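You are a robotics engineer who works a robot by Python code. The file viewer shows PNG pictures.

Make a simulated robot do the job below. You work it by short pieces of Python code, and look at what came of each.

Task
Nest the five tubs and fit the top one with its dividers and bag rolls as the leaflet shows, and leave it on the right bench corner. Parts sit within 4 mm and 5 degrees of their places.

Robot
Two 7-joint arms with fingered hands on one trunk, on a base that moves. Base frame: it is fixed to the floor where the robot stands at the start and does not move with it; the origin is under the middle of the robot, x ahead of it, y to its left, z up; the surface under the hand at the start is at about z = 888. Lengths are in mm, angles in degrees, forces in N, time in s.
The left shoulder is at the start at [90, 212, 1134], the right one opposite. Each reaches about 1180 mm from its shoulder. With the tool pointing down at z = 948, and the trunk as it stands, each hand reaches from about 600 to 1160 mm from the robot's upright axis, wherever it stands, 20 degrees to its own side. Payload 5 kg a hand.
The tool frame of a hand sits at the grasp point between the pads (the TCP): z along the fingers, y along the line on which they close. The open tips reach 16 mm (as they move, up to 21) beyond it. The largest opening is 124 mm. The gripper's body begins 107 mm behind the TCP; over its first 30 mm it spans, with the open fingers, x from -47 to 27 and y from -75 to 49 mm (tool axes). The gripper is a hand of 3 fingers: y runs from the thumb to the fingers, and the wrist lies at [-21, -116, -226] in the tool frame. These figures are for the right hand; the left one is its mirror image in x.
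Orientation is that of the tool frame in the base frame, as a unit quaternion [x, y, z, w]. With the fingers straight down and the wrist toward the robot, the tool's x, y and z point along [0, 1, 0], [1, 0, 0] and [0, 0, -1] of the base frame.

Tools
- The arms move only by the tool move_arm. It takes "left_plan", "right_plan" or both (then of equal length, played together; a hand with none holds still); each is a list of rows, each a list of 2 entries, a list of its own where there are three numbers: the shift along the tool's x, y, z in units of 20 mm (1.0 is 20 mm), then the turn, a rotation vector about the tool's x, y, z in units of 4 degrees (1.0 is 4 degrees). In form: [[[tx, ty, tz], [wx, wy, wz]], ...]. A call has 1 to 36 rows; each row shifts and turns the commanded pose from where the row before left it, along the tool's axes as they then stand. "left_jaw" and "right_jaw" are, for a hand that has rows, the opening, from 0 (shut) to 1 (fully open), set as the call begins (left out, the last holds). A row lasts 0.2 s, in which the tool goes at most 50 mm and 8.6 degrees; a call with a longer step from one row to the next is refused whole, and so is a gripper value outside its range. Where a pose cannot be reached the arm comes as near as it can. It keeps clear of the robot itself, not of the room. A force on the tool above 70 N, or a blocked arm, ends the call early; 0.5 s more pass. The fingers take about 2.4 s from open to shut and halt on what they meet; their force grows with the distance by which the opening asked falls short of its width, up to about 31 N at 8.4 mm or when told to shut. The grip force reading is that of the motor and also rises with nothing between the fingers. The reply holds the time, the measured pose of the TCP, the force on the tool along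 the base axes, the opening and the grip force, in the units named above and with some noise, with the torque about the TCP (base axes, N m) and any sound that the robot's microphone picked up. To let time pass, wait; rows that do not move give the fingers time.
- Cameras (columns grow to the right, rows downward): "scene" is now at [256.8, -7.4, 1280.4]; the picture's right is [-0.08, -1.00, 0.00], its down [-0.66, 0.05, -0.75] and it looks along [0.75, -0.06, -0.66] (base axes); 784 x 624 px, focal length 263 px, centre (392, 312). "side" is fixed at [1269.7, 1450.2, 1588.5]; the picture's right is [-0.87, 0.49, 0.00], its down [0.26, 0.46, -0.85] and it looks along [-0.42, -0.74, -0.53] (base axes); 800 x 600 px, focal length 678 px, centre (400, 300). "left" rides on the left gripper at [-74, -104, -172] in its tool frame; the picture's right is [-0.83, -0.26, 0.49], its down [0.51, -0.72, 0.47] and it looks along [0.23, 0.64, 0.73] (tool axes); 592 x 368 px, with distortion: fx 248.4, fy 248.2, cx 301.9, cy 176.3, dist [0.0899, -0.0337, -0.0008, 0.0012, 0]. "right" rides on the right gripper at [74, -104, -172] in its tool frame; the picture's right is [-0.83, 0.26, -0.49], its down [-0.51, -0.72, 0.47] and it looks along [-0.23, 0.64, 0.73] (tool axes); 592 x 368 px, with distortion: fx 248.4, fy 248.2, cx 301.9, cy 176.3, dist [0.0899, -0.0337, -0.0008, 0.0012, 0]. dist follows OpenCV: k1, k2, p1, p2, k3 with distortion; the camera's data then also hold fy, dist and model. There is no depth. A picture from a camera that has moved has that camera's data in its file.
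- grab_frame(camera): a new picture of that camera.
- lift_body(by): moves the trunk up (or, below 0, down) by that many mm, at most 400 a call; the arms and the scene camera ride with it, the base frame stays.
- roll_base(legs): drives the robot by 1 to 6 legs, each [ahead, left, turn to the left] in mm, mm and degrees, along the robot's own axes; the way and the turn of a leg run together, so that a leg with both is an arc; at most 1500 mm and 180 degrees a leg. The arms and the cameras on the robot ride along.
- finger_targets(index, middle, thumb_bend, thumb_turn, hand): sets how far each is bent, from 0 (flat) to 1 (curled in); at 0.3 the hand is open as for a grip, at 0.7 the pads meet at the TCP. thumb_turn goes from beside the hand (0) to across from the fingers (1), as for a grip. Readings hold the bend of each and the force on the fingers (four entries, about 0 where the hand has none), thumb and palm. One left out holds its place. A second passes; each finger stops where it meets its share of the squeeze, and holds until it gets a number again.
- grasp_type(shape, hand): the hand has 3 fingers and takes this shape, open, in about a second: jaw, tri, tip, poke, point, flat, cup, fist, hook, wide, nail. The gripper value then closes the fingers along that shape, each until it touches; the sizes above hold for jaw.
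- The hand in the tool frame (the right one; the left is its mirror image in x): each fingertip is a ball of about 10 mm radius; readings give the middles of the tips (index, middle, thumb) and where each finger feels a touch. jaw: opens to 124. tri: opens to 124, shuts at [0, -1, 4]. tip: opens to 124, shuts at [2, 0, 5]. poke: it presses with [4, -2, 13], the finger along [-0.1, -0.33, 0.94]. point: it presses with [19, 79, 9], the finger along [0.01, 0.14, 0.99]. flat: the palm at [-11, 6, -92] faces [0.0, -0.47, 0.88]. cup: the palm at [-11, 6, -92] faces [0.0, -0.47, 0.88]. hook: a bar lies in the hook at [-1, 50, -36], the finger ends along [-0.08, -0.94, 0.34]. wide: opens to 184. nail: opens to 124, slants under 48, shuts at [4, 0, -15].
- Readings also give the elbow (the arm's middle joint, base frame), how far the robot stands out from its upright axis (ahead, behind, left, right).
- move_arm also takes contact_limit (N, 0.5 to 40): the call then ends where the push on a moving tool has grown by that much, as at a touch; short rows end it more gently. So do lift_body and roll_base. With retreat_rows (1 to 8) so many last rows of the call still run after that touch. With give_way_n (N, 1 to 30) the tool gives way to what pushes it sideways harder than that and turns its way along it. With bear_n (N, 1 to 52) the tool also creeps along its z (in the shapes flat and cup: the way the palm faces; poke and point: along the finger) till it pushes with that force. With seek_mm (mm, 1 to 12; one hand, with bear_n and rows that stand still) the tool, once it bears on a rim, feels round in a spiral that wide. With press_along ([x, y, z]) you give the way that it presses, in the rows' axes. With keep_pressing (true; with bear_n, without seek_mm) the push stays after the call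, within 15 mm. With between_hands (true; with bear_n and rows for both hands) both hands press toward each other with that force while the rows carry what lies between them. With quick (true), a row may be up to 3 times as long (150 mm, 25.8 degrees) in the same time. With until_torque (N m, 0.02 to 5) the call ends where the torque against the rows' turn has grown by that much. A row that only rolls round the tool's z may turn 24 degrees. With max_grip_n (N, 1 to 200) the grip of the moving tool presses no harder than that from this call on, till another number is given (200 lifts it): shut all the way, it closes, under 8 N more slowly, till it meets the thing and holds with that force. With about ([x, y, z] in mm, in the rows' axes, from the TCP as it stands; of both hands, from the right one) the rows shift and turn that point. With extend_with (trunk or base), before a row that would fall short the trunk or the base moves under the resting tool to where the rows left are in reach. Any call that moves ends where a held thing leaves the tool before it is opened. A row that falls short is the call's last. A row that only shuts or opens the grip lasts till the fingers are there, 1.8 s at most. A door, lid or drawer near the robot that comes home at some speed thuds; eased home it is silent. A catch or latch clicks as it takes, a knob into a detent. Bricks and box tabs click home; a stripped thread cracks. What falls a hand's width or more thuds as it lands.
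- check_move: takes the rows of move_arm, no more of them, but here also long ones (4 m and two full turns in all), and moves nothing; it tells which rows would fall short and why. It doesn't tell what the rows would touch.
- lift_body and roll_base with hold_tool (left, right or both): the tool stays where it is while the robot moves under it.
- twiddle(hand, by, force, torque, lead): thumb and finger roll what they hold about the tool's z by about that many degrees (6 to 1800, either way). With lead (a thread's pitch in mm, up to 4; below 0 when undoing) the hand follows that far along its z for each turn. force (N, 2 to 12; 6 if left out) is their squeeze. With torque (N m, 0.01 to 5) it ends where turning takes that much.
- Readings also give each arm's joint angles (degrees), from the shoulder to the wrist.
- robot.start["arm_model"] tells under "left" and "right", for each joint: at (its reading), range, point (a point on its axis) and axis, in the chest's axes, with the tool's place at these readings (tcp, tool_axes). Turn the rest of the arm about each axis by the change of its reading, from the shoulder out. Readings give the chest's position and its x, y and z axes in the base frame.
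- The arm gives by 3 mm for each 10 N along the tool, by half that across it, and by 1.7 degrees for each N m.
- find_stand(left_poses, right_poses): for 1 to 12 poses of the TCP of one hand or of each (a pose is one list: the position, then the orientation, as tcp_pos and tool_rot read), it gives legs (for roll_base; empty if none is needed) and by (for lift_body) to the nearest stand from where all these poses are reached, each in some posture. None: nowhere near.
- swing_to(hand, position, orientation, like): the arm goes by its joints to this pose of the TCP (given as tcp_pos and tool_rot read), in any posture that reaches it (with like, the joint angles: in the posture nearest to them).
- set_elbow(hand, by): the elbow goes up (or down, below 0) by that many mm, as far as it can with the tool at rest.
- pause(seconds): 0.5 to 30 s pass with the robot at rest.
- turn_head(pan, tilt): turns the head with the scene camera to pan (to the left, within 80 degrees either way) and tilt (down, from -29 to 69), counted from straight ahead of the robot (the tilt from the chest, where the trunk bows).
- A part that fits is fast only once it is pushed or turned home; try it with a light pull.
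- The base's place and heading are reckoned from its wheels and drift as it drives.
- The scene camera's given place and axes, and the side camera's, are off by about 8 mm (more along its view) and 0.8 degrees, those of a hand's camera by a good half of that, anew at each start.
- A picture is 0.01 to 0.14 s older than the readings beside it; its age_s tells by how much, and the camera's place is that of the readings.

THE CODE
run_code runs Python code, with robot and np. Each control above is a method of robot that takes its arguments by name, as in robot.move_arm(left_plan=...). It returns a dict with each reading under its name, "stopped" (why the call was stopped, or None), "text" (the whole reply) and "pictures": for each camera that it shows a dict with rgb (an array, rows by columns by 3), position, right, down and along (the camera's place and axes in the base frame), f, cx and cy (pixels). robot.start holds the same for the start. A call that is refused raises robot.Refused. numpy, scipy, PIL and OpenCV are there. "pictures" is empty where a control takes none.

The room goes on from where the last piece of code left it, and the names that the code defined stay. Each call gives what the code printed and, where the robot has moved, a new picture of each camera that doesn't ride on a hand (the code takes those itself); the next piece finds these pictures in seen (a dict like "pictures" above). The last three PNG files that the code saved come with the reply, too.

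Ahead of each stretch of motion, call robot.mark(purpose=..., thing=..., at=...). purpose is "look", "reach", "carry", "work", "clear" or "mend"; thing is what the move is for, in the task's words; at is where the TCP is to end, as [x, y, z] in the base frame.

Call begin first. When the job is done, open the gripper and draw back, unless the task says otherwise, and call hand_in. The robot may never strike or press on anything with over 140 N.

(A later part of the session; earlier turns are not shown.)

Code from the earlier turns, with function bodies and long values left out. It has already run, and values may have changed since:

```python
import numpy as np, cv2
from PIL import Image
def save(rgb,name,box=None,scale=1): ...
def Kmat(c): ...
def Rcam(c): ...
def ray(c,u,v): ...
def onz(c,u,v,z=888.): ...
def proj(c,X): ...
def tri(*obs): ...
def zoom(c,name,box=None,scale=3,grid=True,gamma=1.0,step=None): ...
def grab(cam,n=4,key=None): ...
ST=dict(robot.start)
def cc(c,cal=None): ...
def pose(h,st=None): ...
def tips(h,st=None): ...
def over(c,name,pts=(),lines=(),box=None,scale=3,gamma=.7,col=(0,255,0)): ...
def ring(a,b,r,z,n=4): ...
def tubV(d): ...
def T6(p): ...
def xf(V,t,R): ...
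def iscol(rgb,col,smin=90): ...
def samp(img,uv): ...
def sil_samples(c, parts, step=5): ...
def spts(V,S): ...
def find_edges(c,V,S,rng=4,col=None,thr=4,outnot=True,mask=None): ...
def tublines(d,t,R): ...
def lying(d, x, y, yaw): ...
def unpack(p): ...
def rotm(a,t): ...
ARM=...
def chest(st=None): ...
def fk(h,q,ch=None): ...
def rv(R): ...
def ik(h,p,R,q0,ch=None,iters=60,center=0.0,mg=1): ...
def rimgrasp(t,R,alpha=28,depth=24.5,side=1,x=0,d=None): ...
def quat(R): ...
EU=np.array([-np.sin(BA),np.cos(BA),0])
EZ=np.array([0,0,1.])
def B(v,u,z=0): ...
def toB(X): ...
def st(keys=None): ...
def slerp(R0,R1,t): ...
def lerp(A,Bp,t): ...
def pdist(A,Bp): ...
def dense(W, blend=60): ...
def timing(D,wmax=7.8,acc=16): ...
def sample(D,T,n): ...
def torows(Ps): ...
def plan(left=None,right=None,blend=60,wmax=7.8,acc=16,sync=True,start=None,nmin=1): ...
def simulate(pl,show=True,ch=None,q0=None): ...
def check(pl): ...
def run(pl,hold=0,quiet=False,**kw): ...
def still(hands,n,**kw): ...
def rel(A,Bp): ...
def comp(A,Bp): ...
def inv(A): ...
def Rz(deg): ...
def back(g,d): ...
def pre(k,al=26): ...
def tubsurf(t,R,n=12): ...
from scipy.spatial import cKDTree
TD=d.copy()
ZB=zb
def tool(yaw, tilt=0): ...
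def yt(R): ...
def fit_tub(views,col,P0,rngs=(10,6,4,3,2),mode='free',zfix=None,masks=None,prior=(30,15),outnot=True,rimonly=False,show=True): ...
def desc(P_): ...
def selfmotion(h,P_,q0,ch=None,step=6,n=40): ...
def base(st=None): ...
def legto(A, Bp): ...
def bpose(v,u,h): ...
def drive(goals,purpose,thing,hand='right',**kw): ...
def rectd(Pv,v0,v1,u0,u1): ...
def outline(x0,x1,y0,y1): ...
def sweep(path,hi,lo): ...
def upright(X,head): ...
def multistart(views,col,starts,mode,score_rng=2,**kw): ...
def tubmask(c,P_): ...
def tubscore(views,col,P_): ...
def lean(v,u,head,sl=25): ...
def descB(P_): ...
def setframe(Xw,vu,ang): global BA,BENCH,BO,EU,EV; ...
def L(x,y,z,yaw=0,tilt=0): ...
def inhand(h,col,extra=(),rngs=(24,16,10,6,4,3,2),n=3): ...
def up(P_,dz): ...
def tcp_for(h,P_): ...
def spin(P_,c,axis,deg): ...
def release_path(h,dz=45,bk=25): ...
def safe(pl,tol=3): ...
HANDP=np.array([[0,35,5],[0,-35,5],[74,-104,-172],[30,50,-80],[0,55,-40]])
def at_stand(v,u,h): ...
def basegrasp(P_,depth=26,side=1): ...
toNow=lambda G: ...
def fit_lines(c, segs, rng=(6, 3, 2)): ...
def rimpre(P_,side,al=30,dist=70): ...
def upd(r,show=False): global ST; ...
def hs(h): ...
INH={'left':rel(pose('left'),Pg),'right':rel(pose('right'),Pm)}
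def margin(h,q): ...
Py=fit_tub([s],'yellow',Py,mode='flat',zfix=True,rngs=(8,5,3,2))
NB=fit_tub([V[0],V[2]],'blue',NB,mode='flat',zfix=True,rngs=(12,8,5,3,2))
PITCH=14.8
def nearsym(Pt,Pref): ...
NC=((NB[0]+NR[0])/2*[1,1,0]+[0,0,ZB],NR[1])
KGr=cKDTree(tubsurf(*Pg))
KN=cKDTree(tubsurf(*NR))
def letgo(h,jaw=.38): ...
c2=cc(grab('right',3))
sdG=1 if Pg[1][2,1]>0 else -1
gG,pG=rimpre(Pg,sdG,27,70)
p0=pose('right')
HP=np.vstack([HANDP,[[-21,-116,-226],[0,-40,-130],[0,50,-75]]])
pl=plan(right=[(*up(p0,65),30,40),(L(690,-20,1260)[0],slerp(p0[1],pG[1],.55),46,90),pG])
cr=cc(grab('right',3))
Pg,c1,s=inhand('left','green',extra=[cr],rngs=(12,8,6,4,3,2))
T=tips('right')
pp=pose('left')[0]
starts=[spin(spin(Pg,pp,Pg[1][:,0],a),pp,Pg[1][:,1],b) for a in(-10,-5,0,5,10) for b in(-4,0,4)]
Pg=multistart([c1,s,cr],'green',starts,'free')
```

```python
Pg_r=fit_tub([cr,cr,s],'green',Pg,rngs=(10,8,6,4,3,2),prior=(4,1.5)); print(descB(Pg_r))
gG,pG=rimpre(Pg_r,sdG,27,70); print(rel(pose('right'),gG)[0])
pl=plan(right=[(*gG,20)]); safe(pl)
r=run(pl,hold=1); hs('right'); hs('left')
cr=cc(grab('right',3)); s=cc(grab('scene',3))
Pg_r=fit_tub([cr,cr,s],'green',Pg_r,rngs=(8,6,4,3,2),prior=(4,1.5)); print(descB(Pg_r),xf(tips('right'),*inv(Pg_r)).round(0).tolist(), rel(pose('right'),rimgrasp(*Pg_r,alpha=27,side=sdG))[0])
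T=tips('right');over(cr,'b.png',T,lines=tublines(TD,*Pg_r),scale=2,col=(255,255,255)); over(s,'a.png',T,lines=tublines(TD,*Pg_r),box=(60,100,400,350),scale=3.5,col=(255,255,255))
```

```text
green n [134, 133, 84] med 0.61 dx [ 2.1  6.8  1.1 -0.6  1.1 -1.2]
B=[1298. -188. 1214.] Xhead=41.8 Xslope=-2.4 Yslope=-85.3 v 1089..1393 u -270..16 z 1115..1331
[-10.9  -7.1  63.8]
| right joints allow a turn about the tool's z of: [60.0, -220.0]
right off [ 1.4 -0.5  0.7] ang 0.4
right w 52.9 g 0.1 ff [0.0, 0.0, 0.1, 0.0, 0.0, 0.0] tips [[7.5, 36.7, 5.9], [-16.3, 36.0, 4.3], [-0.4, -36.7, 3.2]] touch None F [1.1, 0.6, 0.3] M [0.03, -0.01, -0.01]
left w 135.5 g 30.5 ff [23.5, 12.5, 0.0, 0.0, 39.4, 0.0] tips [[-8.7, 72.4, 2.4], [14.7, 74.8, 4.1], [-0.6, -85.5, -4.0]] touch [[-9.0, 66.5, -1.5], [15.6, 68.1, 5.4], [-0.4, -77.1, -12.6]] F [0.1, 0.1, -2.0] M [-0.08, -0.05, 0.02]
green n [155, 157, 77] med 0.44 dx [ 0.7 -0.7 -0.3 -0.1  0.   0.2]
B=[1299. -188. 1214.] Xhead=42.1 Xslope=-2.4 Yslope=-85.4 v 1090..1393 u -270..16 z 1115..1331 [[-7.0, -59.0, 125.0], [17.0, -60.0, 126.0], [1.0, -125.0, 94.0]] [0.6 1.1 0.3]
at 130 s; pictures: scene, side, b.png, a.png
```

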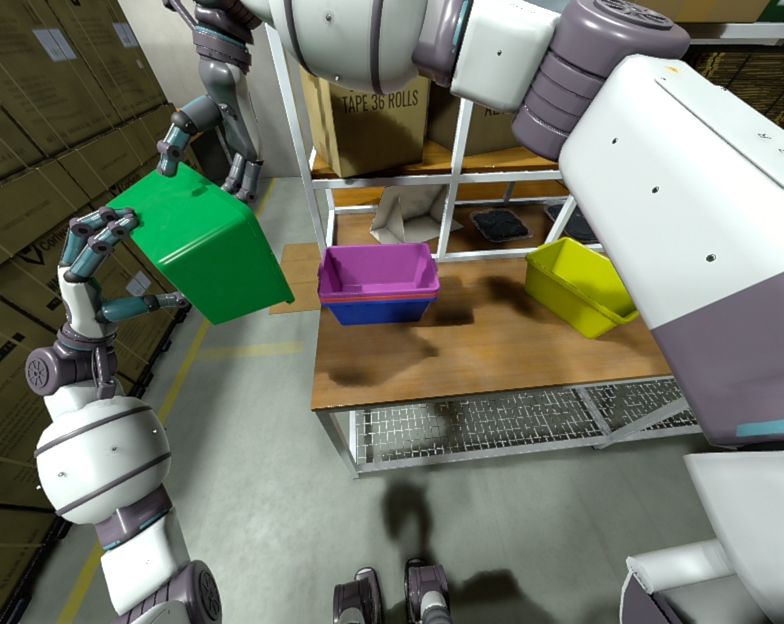

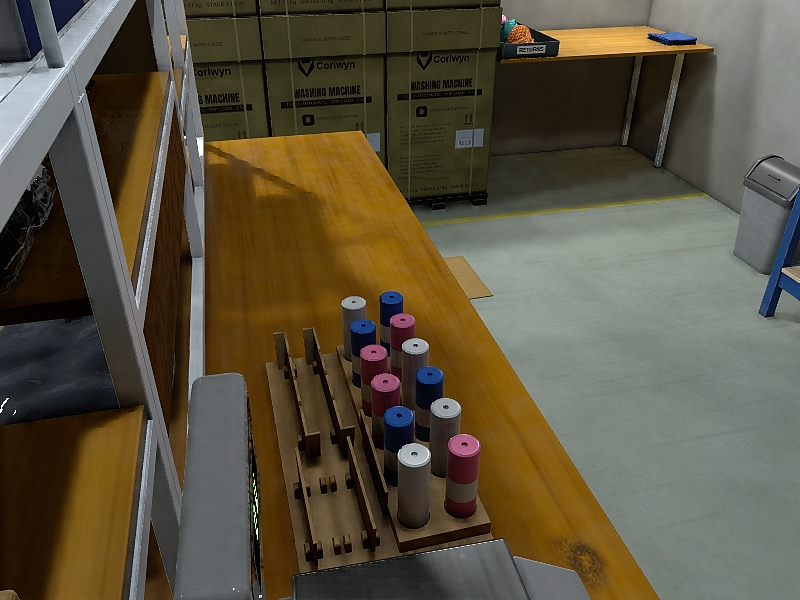

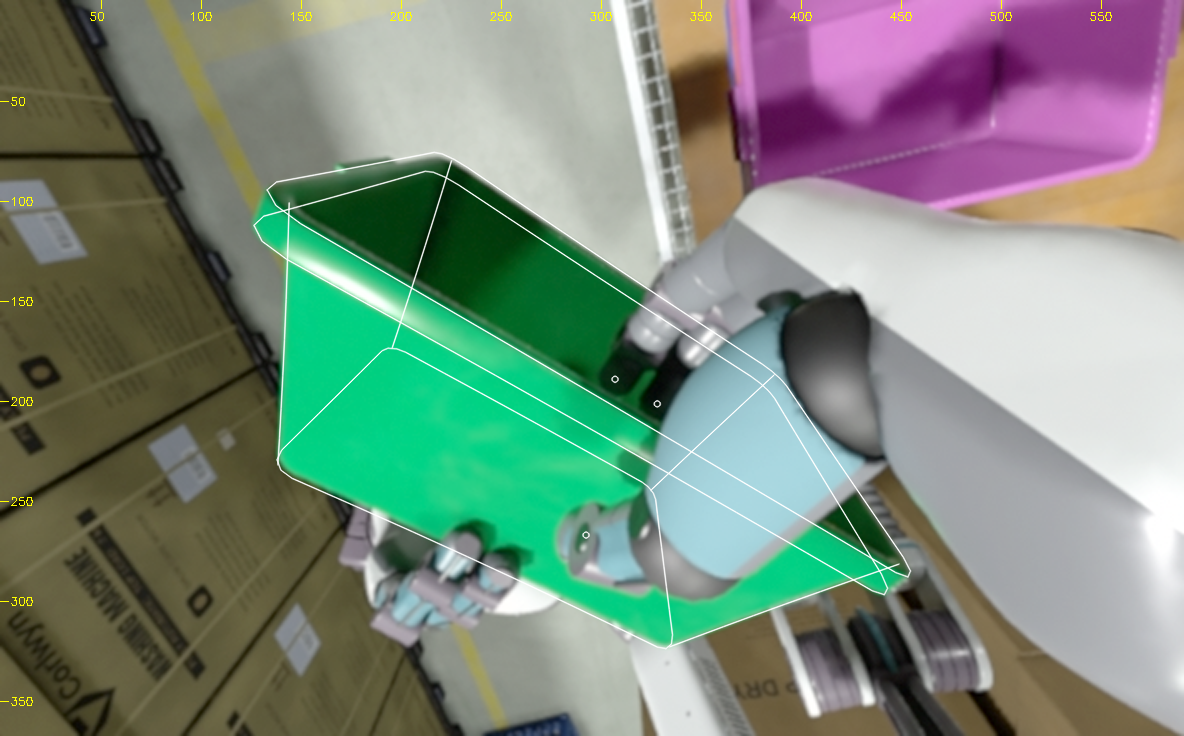

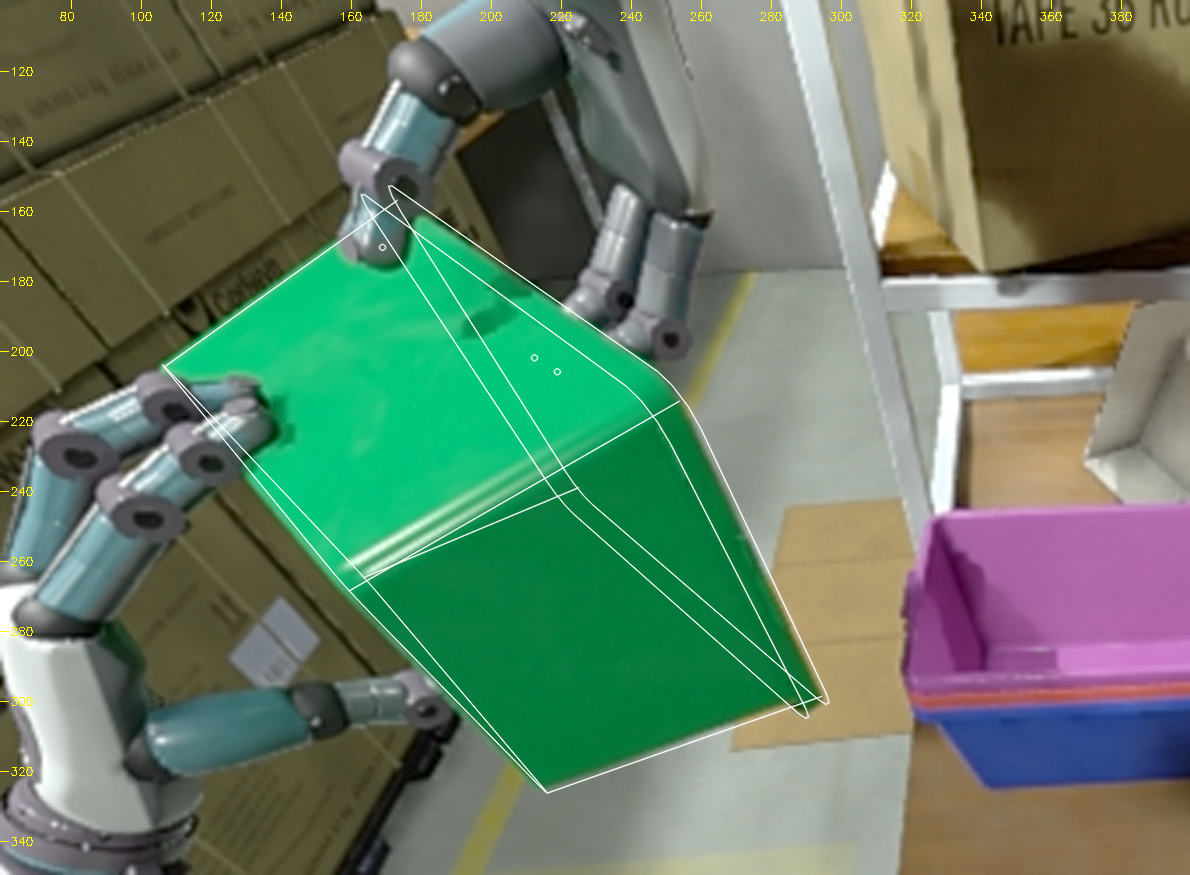

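```python
r=still(['right'],3,right_jaw=0); hs('right'); hs('left')
cr=cc(grab('right',2)); s=cc(grab('scene',2))
Pg_r=fit_tub([cr,cr,s],'green',Pg_r,rngs=(8,6,4,3,2),prior=(4,1.5)); print(descB(Pg_r),xf(tips('right'),*inv(Pg_r)).round(0).tolist())
over(cr,'b.png',tips('right'),lines=tublines(TD,*Pg_r),scale=2,col=(255,255,255))
```

```text
| right joints allow a turn about the tool's z of: [60.0, -220.0]
right w 0.9 g 30.5 ff [19.2, 9.4, 0.1, 0.1, 29.2, 0.0] tips [[6.3, 9.5, 4.5], [-15.1, 10.3, 3.8], [0.2, -7.5, 1.7]] touch [[6.5, 3.8, 3.1], [-15.2, 2.6, 2.3], [-0.6, -1.1, -2.2]] F [0.1, -1.4, -0.7] M [0.14, 0.06, -0.01]
left w 135.4 g 31.6 ff [23.9, 12.4, 0.1, 0.0, 37.8, 0.1] tips [[-8.7, 72.4, 2.4], [14.7, 74.8, 4.1], [-0.6, -85.5, -4.0]] touch [[-9.0, 66.4, -2.5], [15.1, 68.0, 5.4], [-1.5, -76.3, -12.9]] F [0.0, 1.0, 0.3] M [-0.15, -0.03, -0.01]
green n [150, 153, 52] med 0.41 dx [-0.4  4.5  1.2  0.1  0.4 -0.6]
B=[1297. -184. 1215.] Xhead=41.5 Xslope=-2.7 Yslope=-84.9 v 1087..1392 u -266..19 z 1115..1333 [[-8.0, -82.0, 109.0], [13.0, -82.0, 110.0], [-2.0, -99.0, 104.0]]
at 133 s; pictures: scene, side, b.png
```

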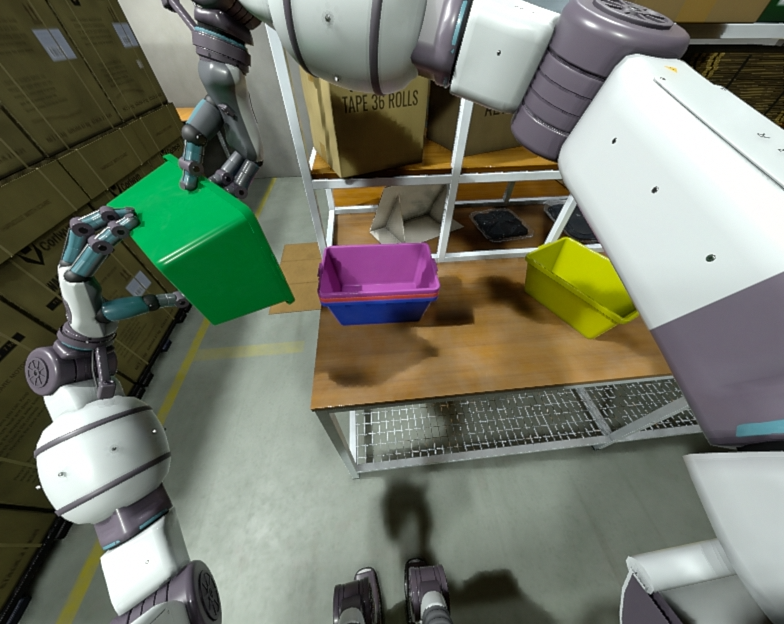

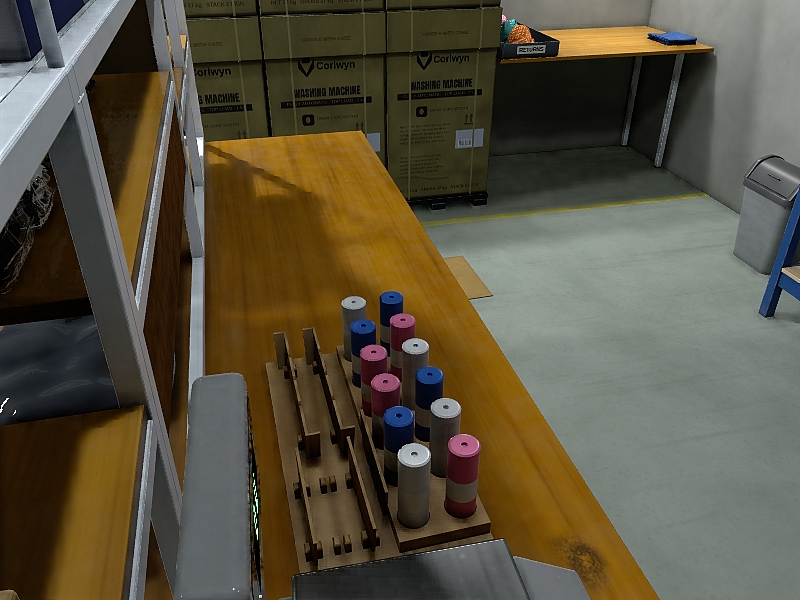

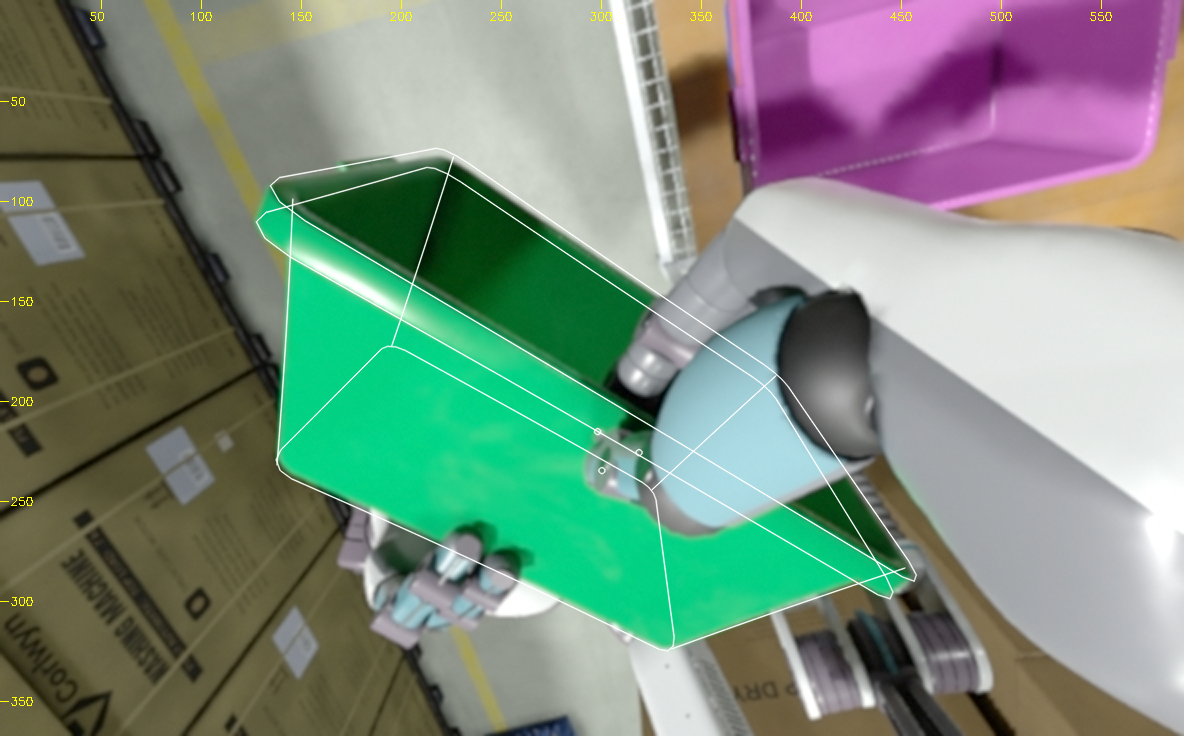

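```python
INH['right']=rel(pose('right'),Pg_r)
def endgrip(h,Pn,tilt=-86,off=0,zc=157.):
    t,R=Pn; lf=base()[1][:,1]; X=R[:,0]*np.sign(R[:,0]@lf)*(1 if h=='left' else -1)
    yaw=np.degrees(np.arctan2(X[1],X[0])); Rt=tool(yaw,tilt)
    sh=Rt[:,0]*(3.5 if h=='right' else -3.5)
    return t+X*(152+4.5+off-2)+EZ*zc+sh,Rt
rng_=np.random.default_rng(0)
for h in('left','right'):
    G=endgrip(h,NC); sols=[]
    for i in range(25):
        rg=ARM[h]['rg']; q,e1,e2=ik(h,*G,rng_.uniform(rg[:,0],rg[:,1])*.7+.3*rg.mean(1),center=.15,iters=70)
        if e1<1 and e2<.5 and not any(np.abs(q-s_).max()<25 for s_ in sols): sols.append(q)
    for q in sols: print(h,q.round(0),margin(h,q).min().round(),xf(fk(h,q)[2][[3,5]],*inv(base())).round(0).tolist())
    for q in selfmotion(h,G,sols[0])[::4]: print('   ',q.round(0),margin(h,q).min().round(),xf(fk(h,q)[2][[3]],*inv(base())).round(0).tolist())
```

```text
left [ 98.  48. -99.  85. 137. -55. 101.] 27.0 [[375.0, 545.0, 1294.0], [736.0, 316.0, 1178.0]]
left [ 123.  -18.  141.   85.   90.   91. -152.] 5.0 [[482.0, 82.0, 1454.0], [736.0, 316.0, 1177.0]]
left [ 56.  31. -26.  85. -91.  92. -64.] 23.0 [[333.0, 442.0, 1045.0], [736.0, 316.0, 1177.0]]
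left [ 76.  46. -64.  85. -66.  69. -69.] 46.0 [[351.0, 534.0, 1180.0], [737.0, 316.0, 1177.0]]
left [124. -17. 144.  85. -92. -89.  28.] 3.0 [[482.0, 94.0, 1465.0], [737.0, 316.0, 1178.0]]
left [ 114.   44. -125.   85.  -21.   48.  -93.] 22.0 [[399.0, 521.0, 1379.0], [736.0, 317.0, 1178.0]]
left [ 56.  30. -25.  85.  89. -92. 116.] 23.0 [[333.0, 440.0, 1044.0], [736.0, 316.0, 1177.0]]
left [-65. 137.  54.  85. 160. -48.  86.] 1.0 [[400.0, 519.0, 1383.0], [736.0, 316.0, 1178.0]]
    [ 117.   43. -129.   85.  163.  -48.   84.] 1.0 [[403.0, 514.0, 1392.0]]
    [ 108.   46. -115.   85.  149.  -51.   93.] 15.0 [[389.0, 535.0, 1344.0]]
    [ 96.  49. -95.  85. 134. -57. 102.] 30.0 [[372.0, 546.0, 1281.0]]
    [ 85.  48. -79.  85. 123. -63. 108.] 41.0 [[360.0, 545.0, 1228.0]]
    [ 74.  46. -62.  85. 113. -70. 112.] 45.0 [[349.0, 531.0, 1172.0]]
    [ 65.  41. -46.  85. 103. -79. 115.] 36.0 [[340.0, 503.0, 1114.0]]
    [ 58.  33. -30.  85.  92. -89. 116.] 26.0 [[334.0, 457.0, 1059.0]]
    [  53.   24.  -16.   85.   81. -100.  116.] 15.0 [[332.0, 394.0, 1013.0]]
    [  51.   13.   -2.   85.   68. -111.  112.] 4.0 [[337.0, 318.0, 986.0]]
right [ 56.  50. -37.  90. -76.  78. -64.] 37.0 [[268.0, -564.0, 1116.0], [684.0, -425.0, 1178.0]]
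right [ -45.  146.   11.   90. -153.  -48.   51.] 1.0 [[397.0, -474.0, 1512.0], [684.0, -425.0, 1178.0]]
right [ 100.   60. -102.   90.  138.  -53.  100.] 26.0 [[302.0, -608.0, 1308.0], [684.0, -425.0, 1178.0]]
right [ 48.  37. -15.  90.  89. -93. 118.] 22.0 [[270.0, -493.0, 1034.0], [684.0, -425.0, 1178.0]]
right [-65. 124.  55.  90. 154. -48.  89.] 1.0 [[323.0, -593.0, 1372.0], [684.0, -425.0, 1178.0]]
right [ 117.  -17.  128.   90.  -82. -101.   24.] 6.0 [[494.0, -102.0, 1414.0], [684.0, -425.0, 1178.0]]
right [ 83.  60. -78.  90. -55.  60. -73.] 54.0 [[286.0, -607.0, 1244.0], [684.0, -425.0, 1178.0]]
right [ 79.  59. -73.  90. 123. -62. 108.] 41.0 [[283.0, -606.0, 1230.0], [684.0, -425.0, 1178.0]]
    [  46.   17.    8.   90. -113.  114.  -67.] 1.0 [[299.0, -354.0, 969.0]]
    [  46.   28.   -4.   90. -100.  103.  -63.] 12.0 [[280.0, -433.0, 995.0]]
    [ 48.  39. -17.  90. -89.  91. -62.] 24.0 [[269.0, -503.0, 1042.0]]
    [ 54.  48. -33.  90. -79.  80. -64.] 35.0 [[267.0, -554.0, 1101.0]]
    [ 66.  56. -53.  90. -67.  69. -67.] 46.0 [[273.0, -591.0, 1173.0]]
    [ 77.  59. -71.  90. -58.  62. -71.] 53.0 [[281.0, -605.0, 1224.0]]
    [ 90.  60. -88.  90. -50.  57. -76.] 54.0 [[292.0, -609.0, 1270.0]]
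    [ 102.   59. -105.   90.  -40.   52.  -81.] 42.0 [[304.0, -607.0, 1315.0]]
    [ 113.   57. -121.   90.  -29.   49.  -88.] 26.0 [[318.0, -597.0, 1360.0]]
    [ 122.   53. -136.   90.  -16.   46.  -98.] 11.0 [[336.0, -578.0, 1405.0]]
at 133 s; pictures: none, as the robot has not moved
```

```python
s=cc(grab('scene',4)); NM=fit_tub([s,cr],'magenta',up(NC,2*PITCH),mode='flat',rngs=(8,5,3,2),rimonly=True); NB=fit_tub([s],'blue',NB,mode='flat',zfix=True,rngs=(5,3,2)); print(descB(NM),descB(NB))
NC=((NB[0]+NM[0])/2*[1,1,0]+[0,0,ZB],NM[1])
# expected in-hand pose once green hangs upright
def hang(al=34,side=-1): 
    P_=(np.zeros(3),np.eye(3)); return rel(rimgrasp(*P_,alpha=al,side=side),P_)
INHg=hang(33,sdG)
cand=[comp(P_,inv(INHg)) for P_ in(up(NC,3*PITCH),(up(NC,3*PITCH)[0],NC[1]@np.diag([-1.,-1,1])))]
g=max(cand,key=lambda G:G[1][:,1]@base()[1][:,0]); print(rel(base(),g)[0],yt(rel(base(),g)[1]))
pr0=pose('right');pl0=pose('left'); Zt=Pg_r[1][:,2]
eL=endgrip('left',NC); Rmid=base()[1]@np.c_[[0,0,1.],[1,0,0],[0,-1,0]]*[-1,1,1]
print(np.linalg.det(Rmid))
WL=[(*back(pl0,55),20,25),(L(590,460,1160)[0],Rmid,46,80),(eL[0]+base()[1][:,1]*270+EZ*30,eL[1])]
WR=[(pr0[0]+Zt*55,pr0[1],25,30),(L(640,60,1300)[0],slerp(pr0[1],g[1],.6),46,80),up(g,165)]
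pl=plan(left=WL,right=WR,wmax=7.5,sync=False); simulate(pl); safe(pl)
KN=cKDTree(tubsurf(*NM)); WP=np.array([[0,100,-18],[0,-102,-18],[0,75,-50],[0,-60,-60],[-74,-104,-172],[21,-116,-226]]); ds=[]
for a,b in zip(pl['right'],pl['left']):
    G=tubsurf(*comp(a,INH['right'])); ds.append([cKDTree(G).query(xf(WP,*b))[0].min(),KN.query(G)[0].min(),toB(G)[:,0].min(),KN.query(xf(WP,*b))[0].min(),toB(xf(WP,*b))[:,1].max()])
print(np.array(ds).T.round(0))
```

```text
magenta n [103, 55] med 0.28 dx [-0.8  0.3 -2.9  0.   0.  -0.2]
blue n [40] med 0.27 dx [-0.8 -2.8  0.   0.   0.   0. ]
B=[1127.  185.  916.] Xhead=-92.3 Xslope=0.0 Yslope=0.0 v 1019..1234 u 29..341 z 916..1050 B=[1127.  183.  889.] Xhead=-92.2 Xslope=0.0 Yslope=0.0 v 1020..1234 u 28..339 z 889..1024
[ 635.4  -47.6 1047.3] (np.float64(-4.3), np.float64(33.0), np.float64(0.0))
1.0
left 29 rows err [0. 0.] q end [ 65.  51. -35.  66. 108. -98.  95.] margin [ 85.  33. 109.  34.  32.  17.  77.] elbow [ 1698. -1356.  1159.]
right 29 rows err [0. 0.] q end [107.  40. -93. 136.  21. -98.  95.] margin [40. 35. 41.  8. 47. 17. 54.] elbow [1820. -293. 1354.]
[[  26.   44.   86.  133.  146.  152.  164.  181.  203.  227.  254.  280.  306.  327.  345.  361.  372.  378.  379.  369.  356.  344.  332.  321.  311.  304.
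   298.  293.  290.  289.]
 [ 101.   93.   79.   69.   66.   68.   57.   46.   42.   48.   62.   72.   76.   76.   70.   66.   65.   62.   62.   62.   62.   62.   62.   62.   62.   62.
    62.   62.   62.   62.]
 [1087. 1078. 1062. 1043. 1031. 1021. 1013. 1007. 1002.  998.  997.  998. 1000. 1003. 1009. 1016. 1020. 1023. 1023. 1023. 1023. 1023. 1023. 1023. 1023. 1023.
  1023. 1023. 1023. 1023.]
 [ 245.  257.  275.  296.  305.  313.  322.  331.  341.  351.  362.  373.  383.  393.  391.  386.  380.  373.  365.  357.  348.  341.  335.  328.  322.  317.
   312.  307.  304.  303.]
 [-190. -200. -216. -234. -240. -245. -251. -258. -265. -272. -281. -290. -299. -309. -316. -321. -323. -323. -320. -315. -308. -301. -293. -286. -279. -271.
  -264. -257. -253. -251.]]
at 133 s; pictures: scene, side
```

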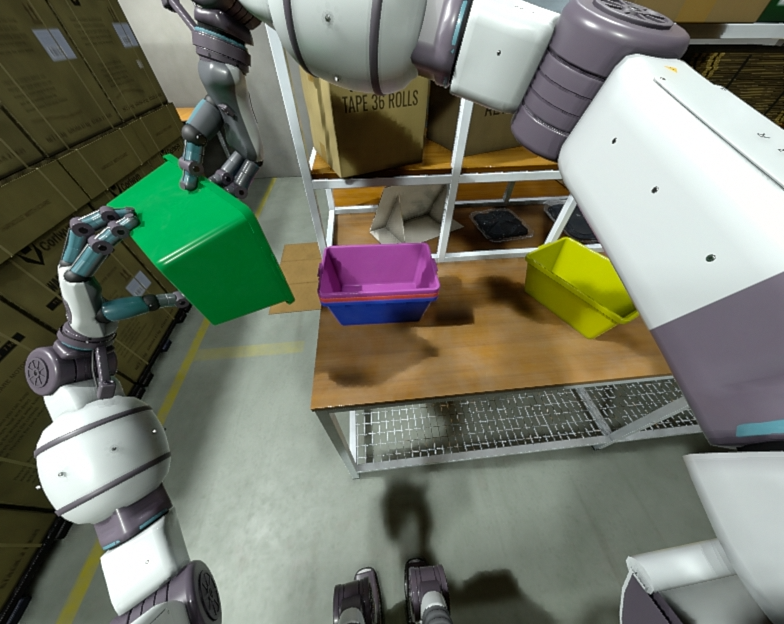

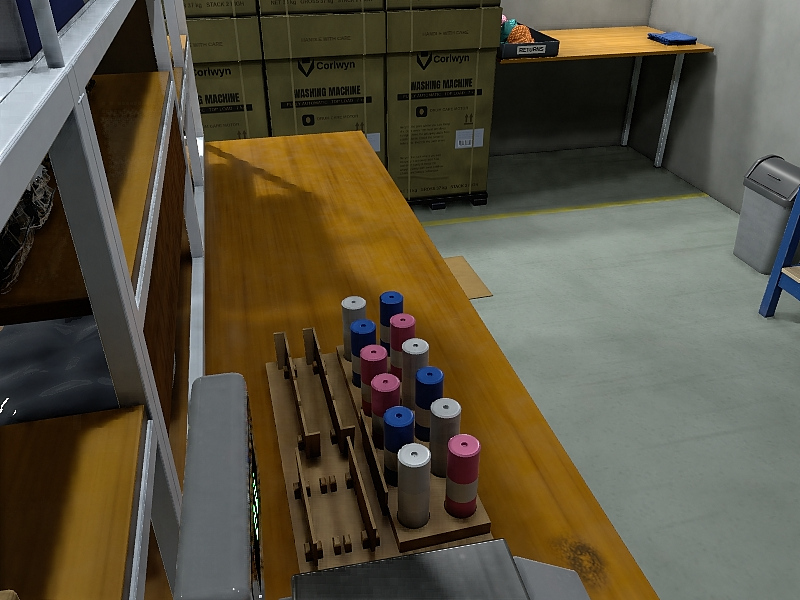

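```python
PITCH=14.
robot.mark(purpose='clear',thing='green tub',at=WL[0][0].tolist())
r=still(['left'],2,left_jaw=1.0); hs('left'); hs('right')
assert ST['left_grip_width']>160 and ST['right_grip_force']>20
pl=plan(left=WL[:2],right=WR,wmax=7.5); safe(pl)
robot.mark(purpose='carry',thing='green tub',at=up(g,29)[0].tolist())
r=run(pl,hold=1); st(); hs('right')
INH['right']=INHg
Pg,c2,s=inhand('right','green',rngs=(16,10,6,4,3,2))
over(c2,'b.png',lines=tublines(TD,*NM)[1:3]+tublines(TD,*Pg),scale=2,col=(255,255,255))
```

```text
| left joints allow a turn about the tool's z of: [130.0, -110.0]
left w 183.6 g 0.1 ff [0.0, 0.0, 0.0, 0.1, 0.0, 0.0] tips [[-8.5, 101.5, -18.8], [15.1, 101.8, -18.2], [0.1, -102.5, -18.5]] touch None F [0.1, 0.4, 0.6] M [0.01, -0.01, 0.03]
right w 1.4 g 31.3 ff [19.3, 10.2, 0.0, 0.1, 29.1, 0.0] tips [[5.9, 10.5, 5.0], [-15.1, 10.3, 3.8], [0.2, -7.5, 1.7]] touch [[7.2, 4.7, 2.7], [-14.8, 3.4, 2.0], [0.3, -0.9, -0.6]] F [-0.1, -0.5, -0.2] M [0.09, 0.04, 0.0]
| left joints allow a turn about the tool's z of: [110.0, -150.0] right joints allow a turn about the tool's z of: [60.0, -80.0]
left off [-0.5 -1.  -1.1] ang 0.3
right off [-2.3  0.8  0.2] ang 0.6
left: p=[1438.0, -1186.1, 1158.9] F=[0.3, -0.1, 0.2] M=[0.0, 0.0, -0.01] w=183.6 g=0.1 ff=[0.1, 0.0, 0.1, 0.1, 0.0, 0.0] q=[8.2, 57.0, 16.5, 94.6, 141.8, -58.2, 10.8]
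right: p=[1506.1, -679.5, 1212.5] F=[-0.5, -0.5, -1.6] M=[-0.07, -0.19, 0.0] w=0.4 g=30.4 ff=[20.0, 10.0, 0.0, 0.1, 30.2, 0.0] q=[131.5, 35.5, -117.0, 135.7, 29.3, -89.1, 113.8]
t=139.7 base=[2116.9, -869.6, 167.0] chest=[2102.5, -865.9, 1346.8] pitch=15.5 travel=[-525.0, 39.0] out=[711.0, 260.0, 761.0, 553.0]
right w 0.4 g 30.4 ff [20.0, 10.0, 0.0, 0.1, 30.2, 0.0] tips [[9.1, 9.9, 5.0], [-15.1, 10.3, 3.8], [0.9, -6.4, 3.3]] touch [[9.2, 4.5, 0.9], [-14.7, 3.4, 0.7], [1.0, 0.0, 5.6]] F [-0.5, -0.5, -1.6] M [-0.07, -0.19, 0.0]
green n [136, 32] med 0.3 dx [ 2.3  2.7 -0.   0.5 -2.1 -1.7]
B=[1130.  189. 1098.] Xhead=86.0 Xslope=1.0 Yslope=-2.5 v 1013..1236 u 29..346 z 1093..1239 | tips [[-10.0, -82.0, 112.0], [15.0, -82.0, 113.0], [-1.0, -96.0, 104.0]]
at 140 s; pictures: scene, side, b.png
```

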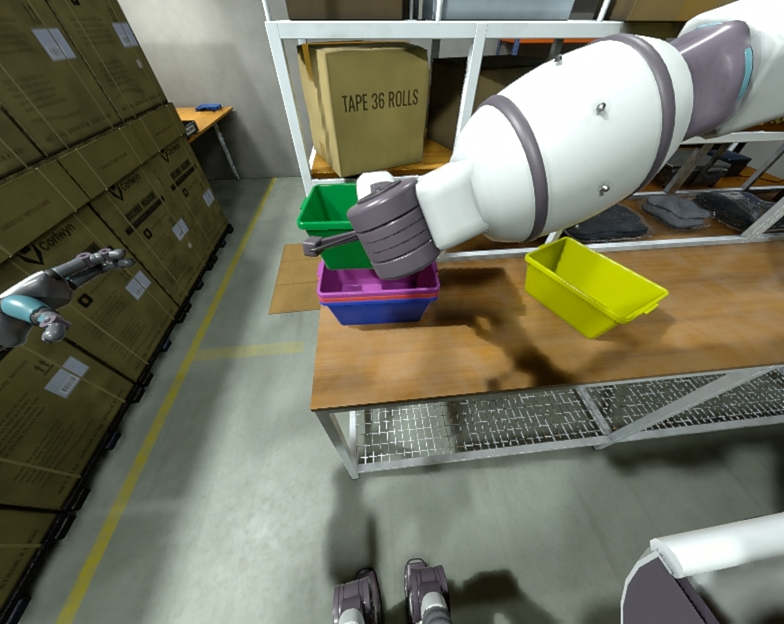

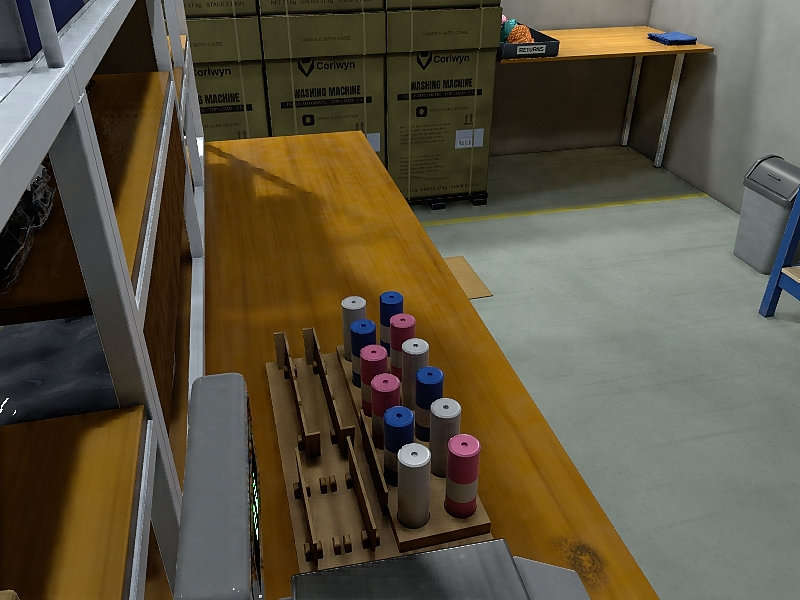

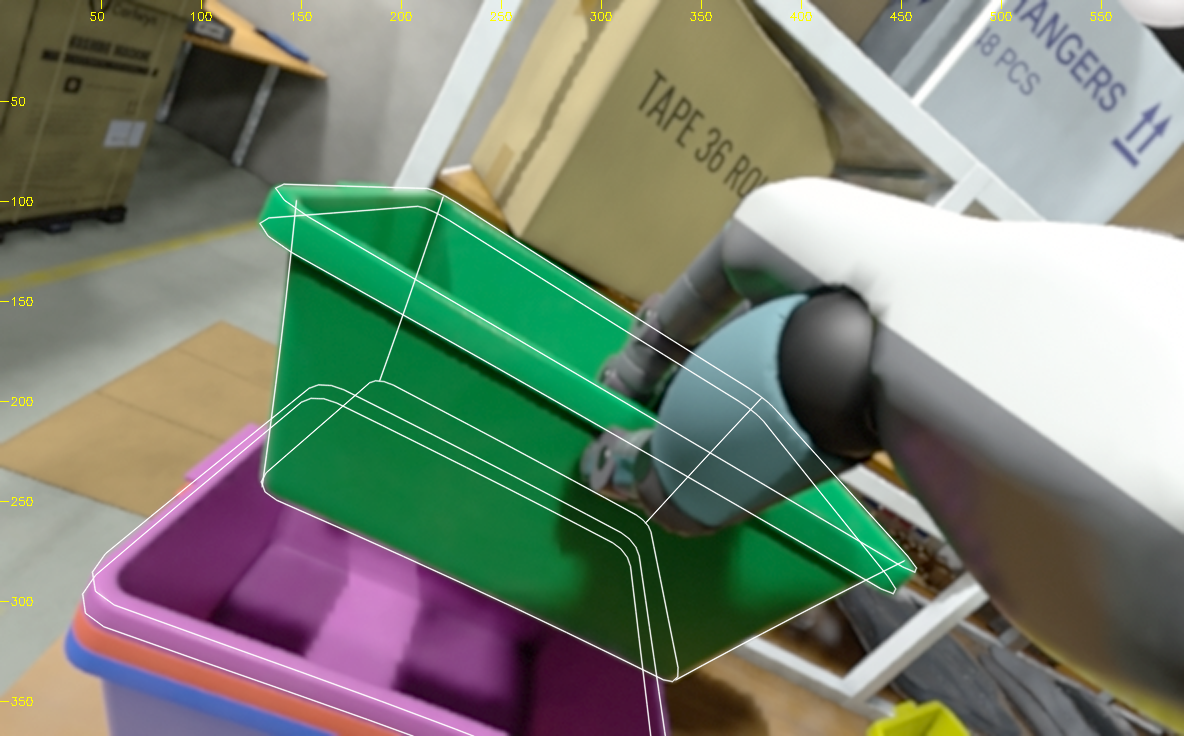

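```python
seat=nearsym(up(NC,3*PITCH),Pg); g=tcp_for('right',seat); eL=endgrip('left',NC); LF=base()[1][:,1]
pl=plan(right=[(*up(g,110),30,15),(*up(g,65),26,10),(*up(g,29),14)],left=[(eL[0]+LF*120+EZ*0,eL[1])],sync=False); simulate(pl); safe(pl)
print(np.array([[cKDTree(tubsurf(*comp(a,INH['right']))).query(xf(WP,*b))[0].min(),KN.query(xf(WP,*b))[0].min()] for a,b in zip(pl['right'],pl['left'])]).T.round(0))
r=run(pl,left_jaw=.64); st(); hs('right'); hs('left')
c2=cc(grab('right',2)); cl=cc(grab('left',3))
Ls=tublines(TD,*NM)[1:3]+tublines(TD,*comp(pose('right'),INH['right']))[1:3]+tublines(TD,*NB)
over(c2,'b.png',lines=Ls,scale=2,col=(255,255,255));over(cl,'a.png',tips('left'),lines=Ls,scale=2,col=(255,255,255))
```

```text
left 14 rows err [0. 0.] q end [ 63.  46. -39.  79. 106. -87. 106.] margin [ 77.  69. 108.  46.  29.  28.  66.] elbow [ 1694. -1324.  1123.]
right 14 rows err [0. 0.] q end [ 81.  42. -87. 133.  -5. -93.  89.] margin [ 44.  60.  34.   8. 138.  21.  61.] elbow [1859. -294. 1184.]
[[382. 375. 362. 343. 323. 303. 285. 267. 245. 222. 200. 180. 161. 150. 143.]
 [393. 384. 370. 347. 324. 302. 281. 261. 242. 225. 209. 194. 183. 173. 166.]]
| left joints allow a turn about the tool's z of: [190.0, -60.0] right joints allow a turn about the tool's z of: [50.0, -90.0]
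left off [ 1.   0.1 -0.4] ang 0.4
right off [ 1.3 -1.  -1.2] ang 0.4
left: p=[1344.0, -915.8, 1045.9] F=[0.0, -0.7, 0.4] M=[-0.01, -0.01, -0.03] w=117.3 g=0.0 ff=[0.0, 0.1, 0.1, 0.0, 0.1, 0.0] q=[66.1, 48.4, -46.6, 78.6, 110.4, -83.0, 104.3]
right: p=[1509.0, -681.2, 1069.7] F=[-0.2, 0.6, -1.5] M=[-0.07, -0.24, 0.02] w=0.5 g=31.3 ff=[19.7, 10.3, 0.1, 0.0, 30.2, 0.1] q=[117.7, 31.5, -127.5, 132.8, 8.2, -92.3, 123.4]
t=143.2 base=[2116.9, -869.6, 167.0] chest=[2103.1, -866.3, 1346.4] pitch=15.2 travel=[-525.0, 39.0] out=[848.0, 260.0, 644.0, 529.0]
right w 0.5 g 31.3 ff [19.7, 10.3, 0.1, 0.0, 30.2, 0.1] tips [[9.1, 9.9, 5.0], [-15.0, 9.2, 4.1], [0.5, -6.7, 2.3]] touch [[9.1, 3.2, 1.3], [-15.1, 3.1, 1.1], [1.3, -0.2, 5.5]] F [-0.2, 0.6, -1.5] M [-0.07, -0.24, 0.02]
left w 117.3 g 0.0 ff [0.0, 0.1, 0.1, 0.0, 0.1, 0.0] tips [[-7.7, 69.8, 5.4], [16.4, 68.6, 5.5], [-0.1, -69.2, 3.3]] touch None F [0.0, -0.7, 0.4] M [-0.01, -0.01, -0.03]
at 143 s; pictures: scene, side, b.png, a.png
```

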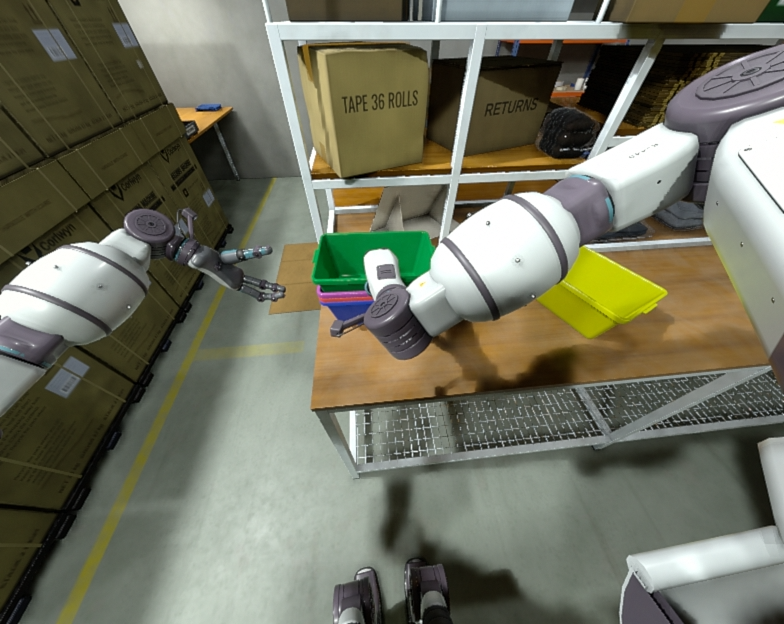

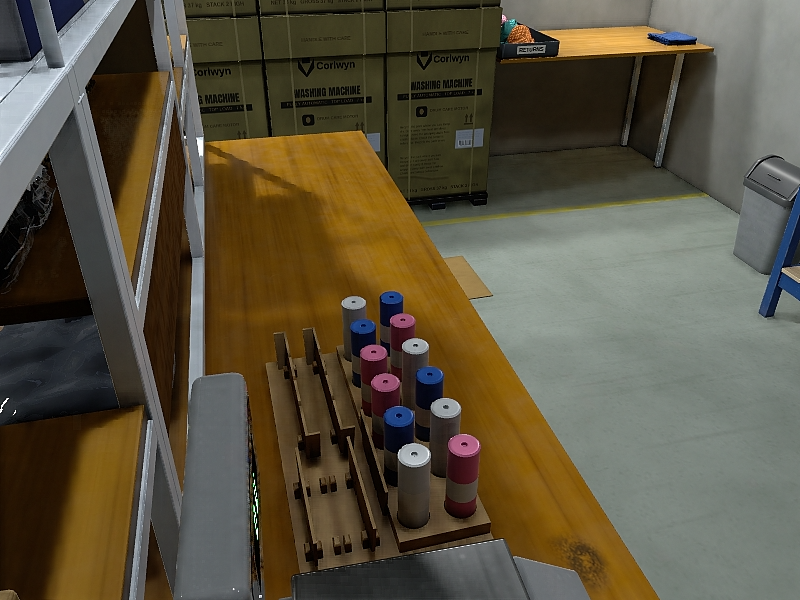

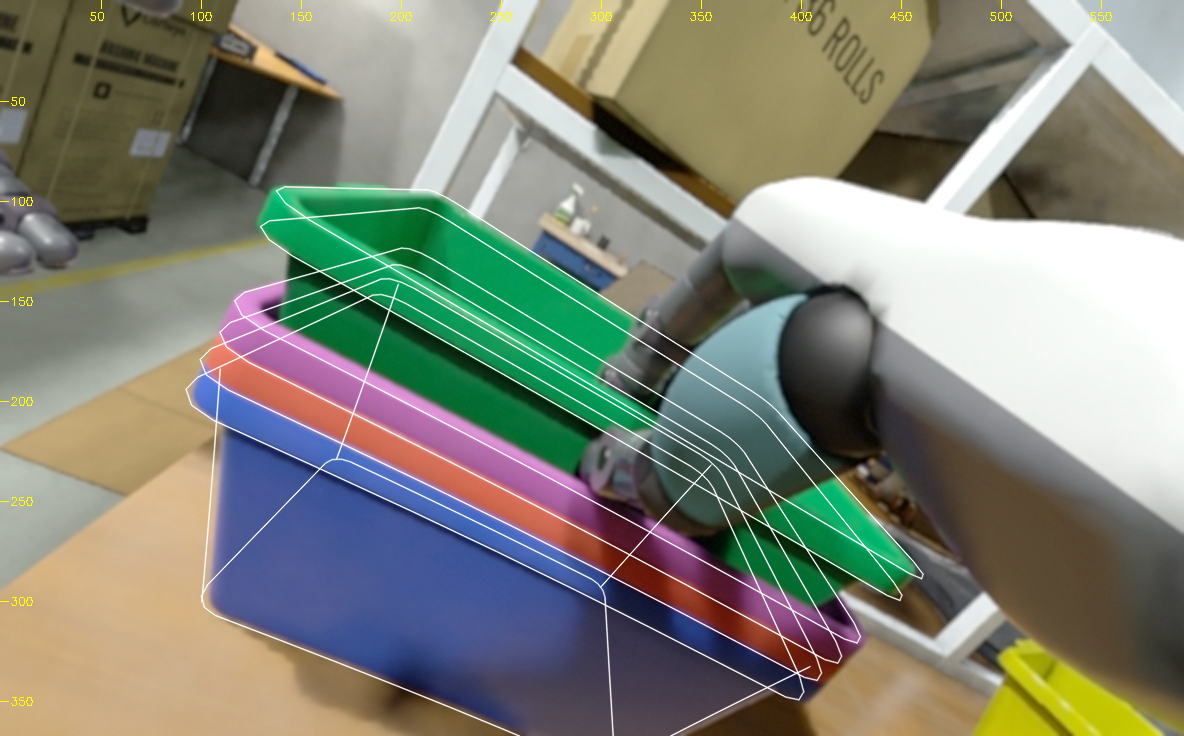

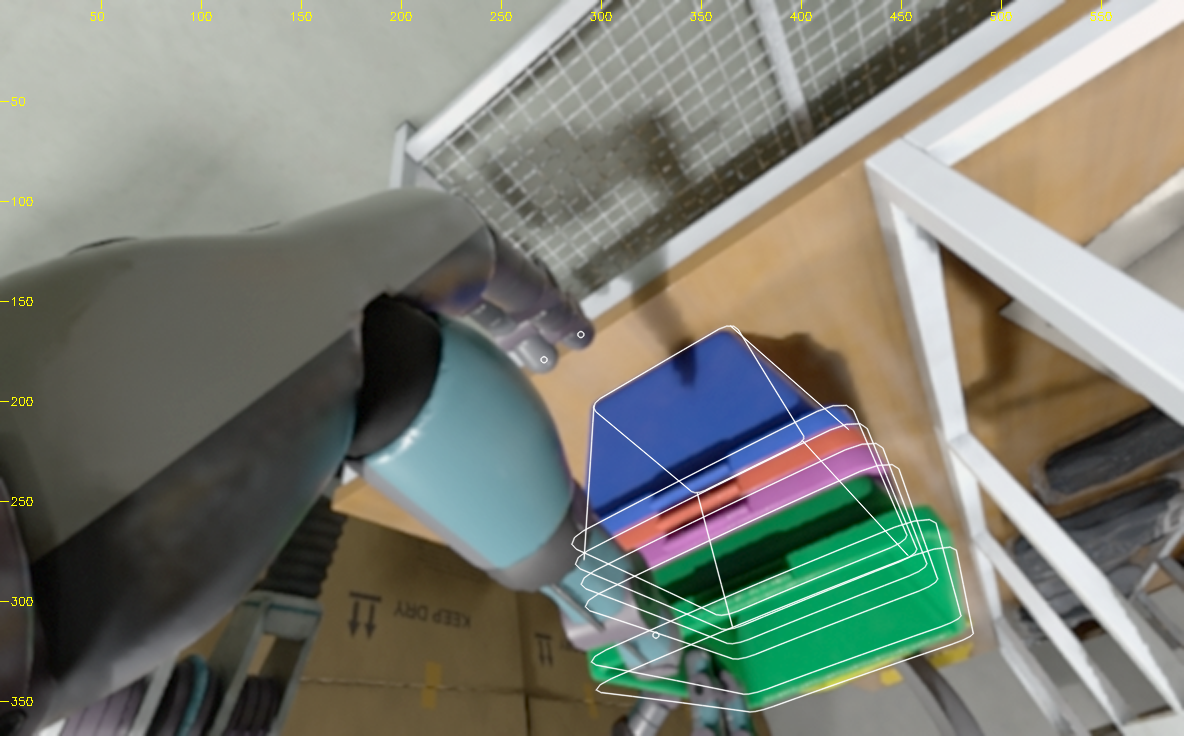

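```python
robot.mark(purpose='clear',thing='green tub',at=up(pose('right'),60)[0].tolist())
letgo('right',.42)
zoom(grab('right',2),'a.png',None,2,gamma=.7)
Py=fit_tub([s,cc(grab('scene',3))],'yellow',Py,mode='flat',zfix=True,rngs=(10,6,4,3,2)); print(descB(Py))
sy=1 if Py[1][:,1]@EU<0 else -1; gy,py_=rimpre(Py,sy,30,70); print(rel(base(),gy)[0],yt(rel(base(),gy)[1]))
p0=pose('right'); NG=up(NC,3*PITCH); KN=cKDTree(tubsurf(*NG)); KY=cKDTree(tubsurf(*Py))
pl=plan(right=[(*up(p0,65),30,40),(L(640,-380,1150)[0],slerp(p0[1],gy[1],.7),46,80),py_]); simulate(pl); safe(pl)
print(np.array([[KN.query(xf(HP,*a))[0].min(),KY.query(xf(HP,*a))[0].min()] for a in pl['right']]).T.round(0))
```

```text
| right joints allow a turn about the tool's z of: [50.0, -90.0]
open 44.5 [0.0, 1.1, 13.0] [0.0, 0.0, 0.0, 0.1, 15.0, 0.0]
yellow n [64, 46] med 0.37 dx [-3.7  4.5  0.   0.   0.   0.3]
B=[1180.  781.  889.] Xhead=24.8 Xslope=0.0 Yslope=0.0 v 1005..1356 u 630..932 z 889..1024
[ 618.4 -563.1 1003. ] (np.float64(-67.2), np.float64(30.0), np.float64(-0.0))
right 15 rows err [0. 0.] q end [  89.   73.  -90.  121.   17. -109.  111.] margin [ 57.  58.  27.   7. 147.   4.  56.] elbow [2074. -182. 1295.]
[[ 18.  18.  33.  53.  54.  55.  57.  73. 104. 141. 173. 166. 164. 171. 181. 187.]
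 [466. 468. 471. 449. 405. 361. 318. 278. 240. 205. 170. 136. 102.  77.  55.  45.]]
at 146 s; pictures: scene, side, a.png
```

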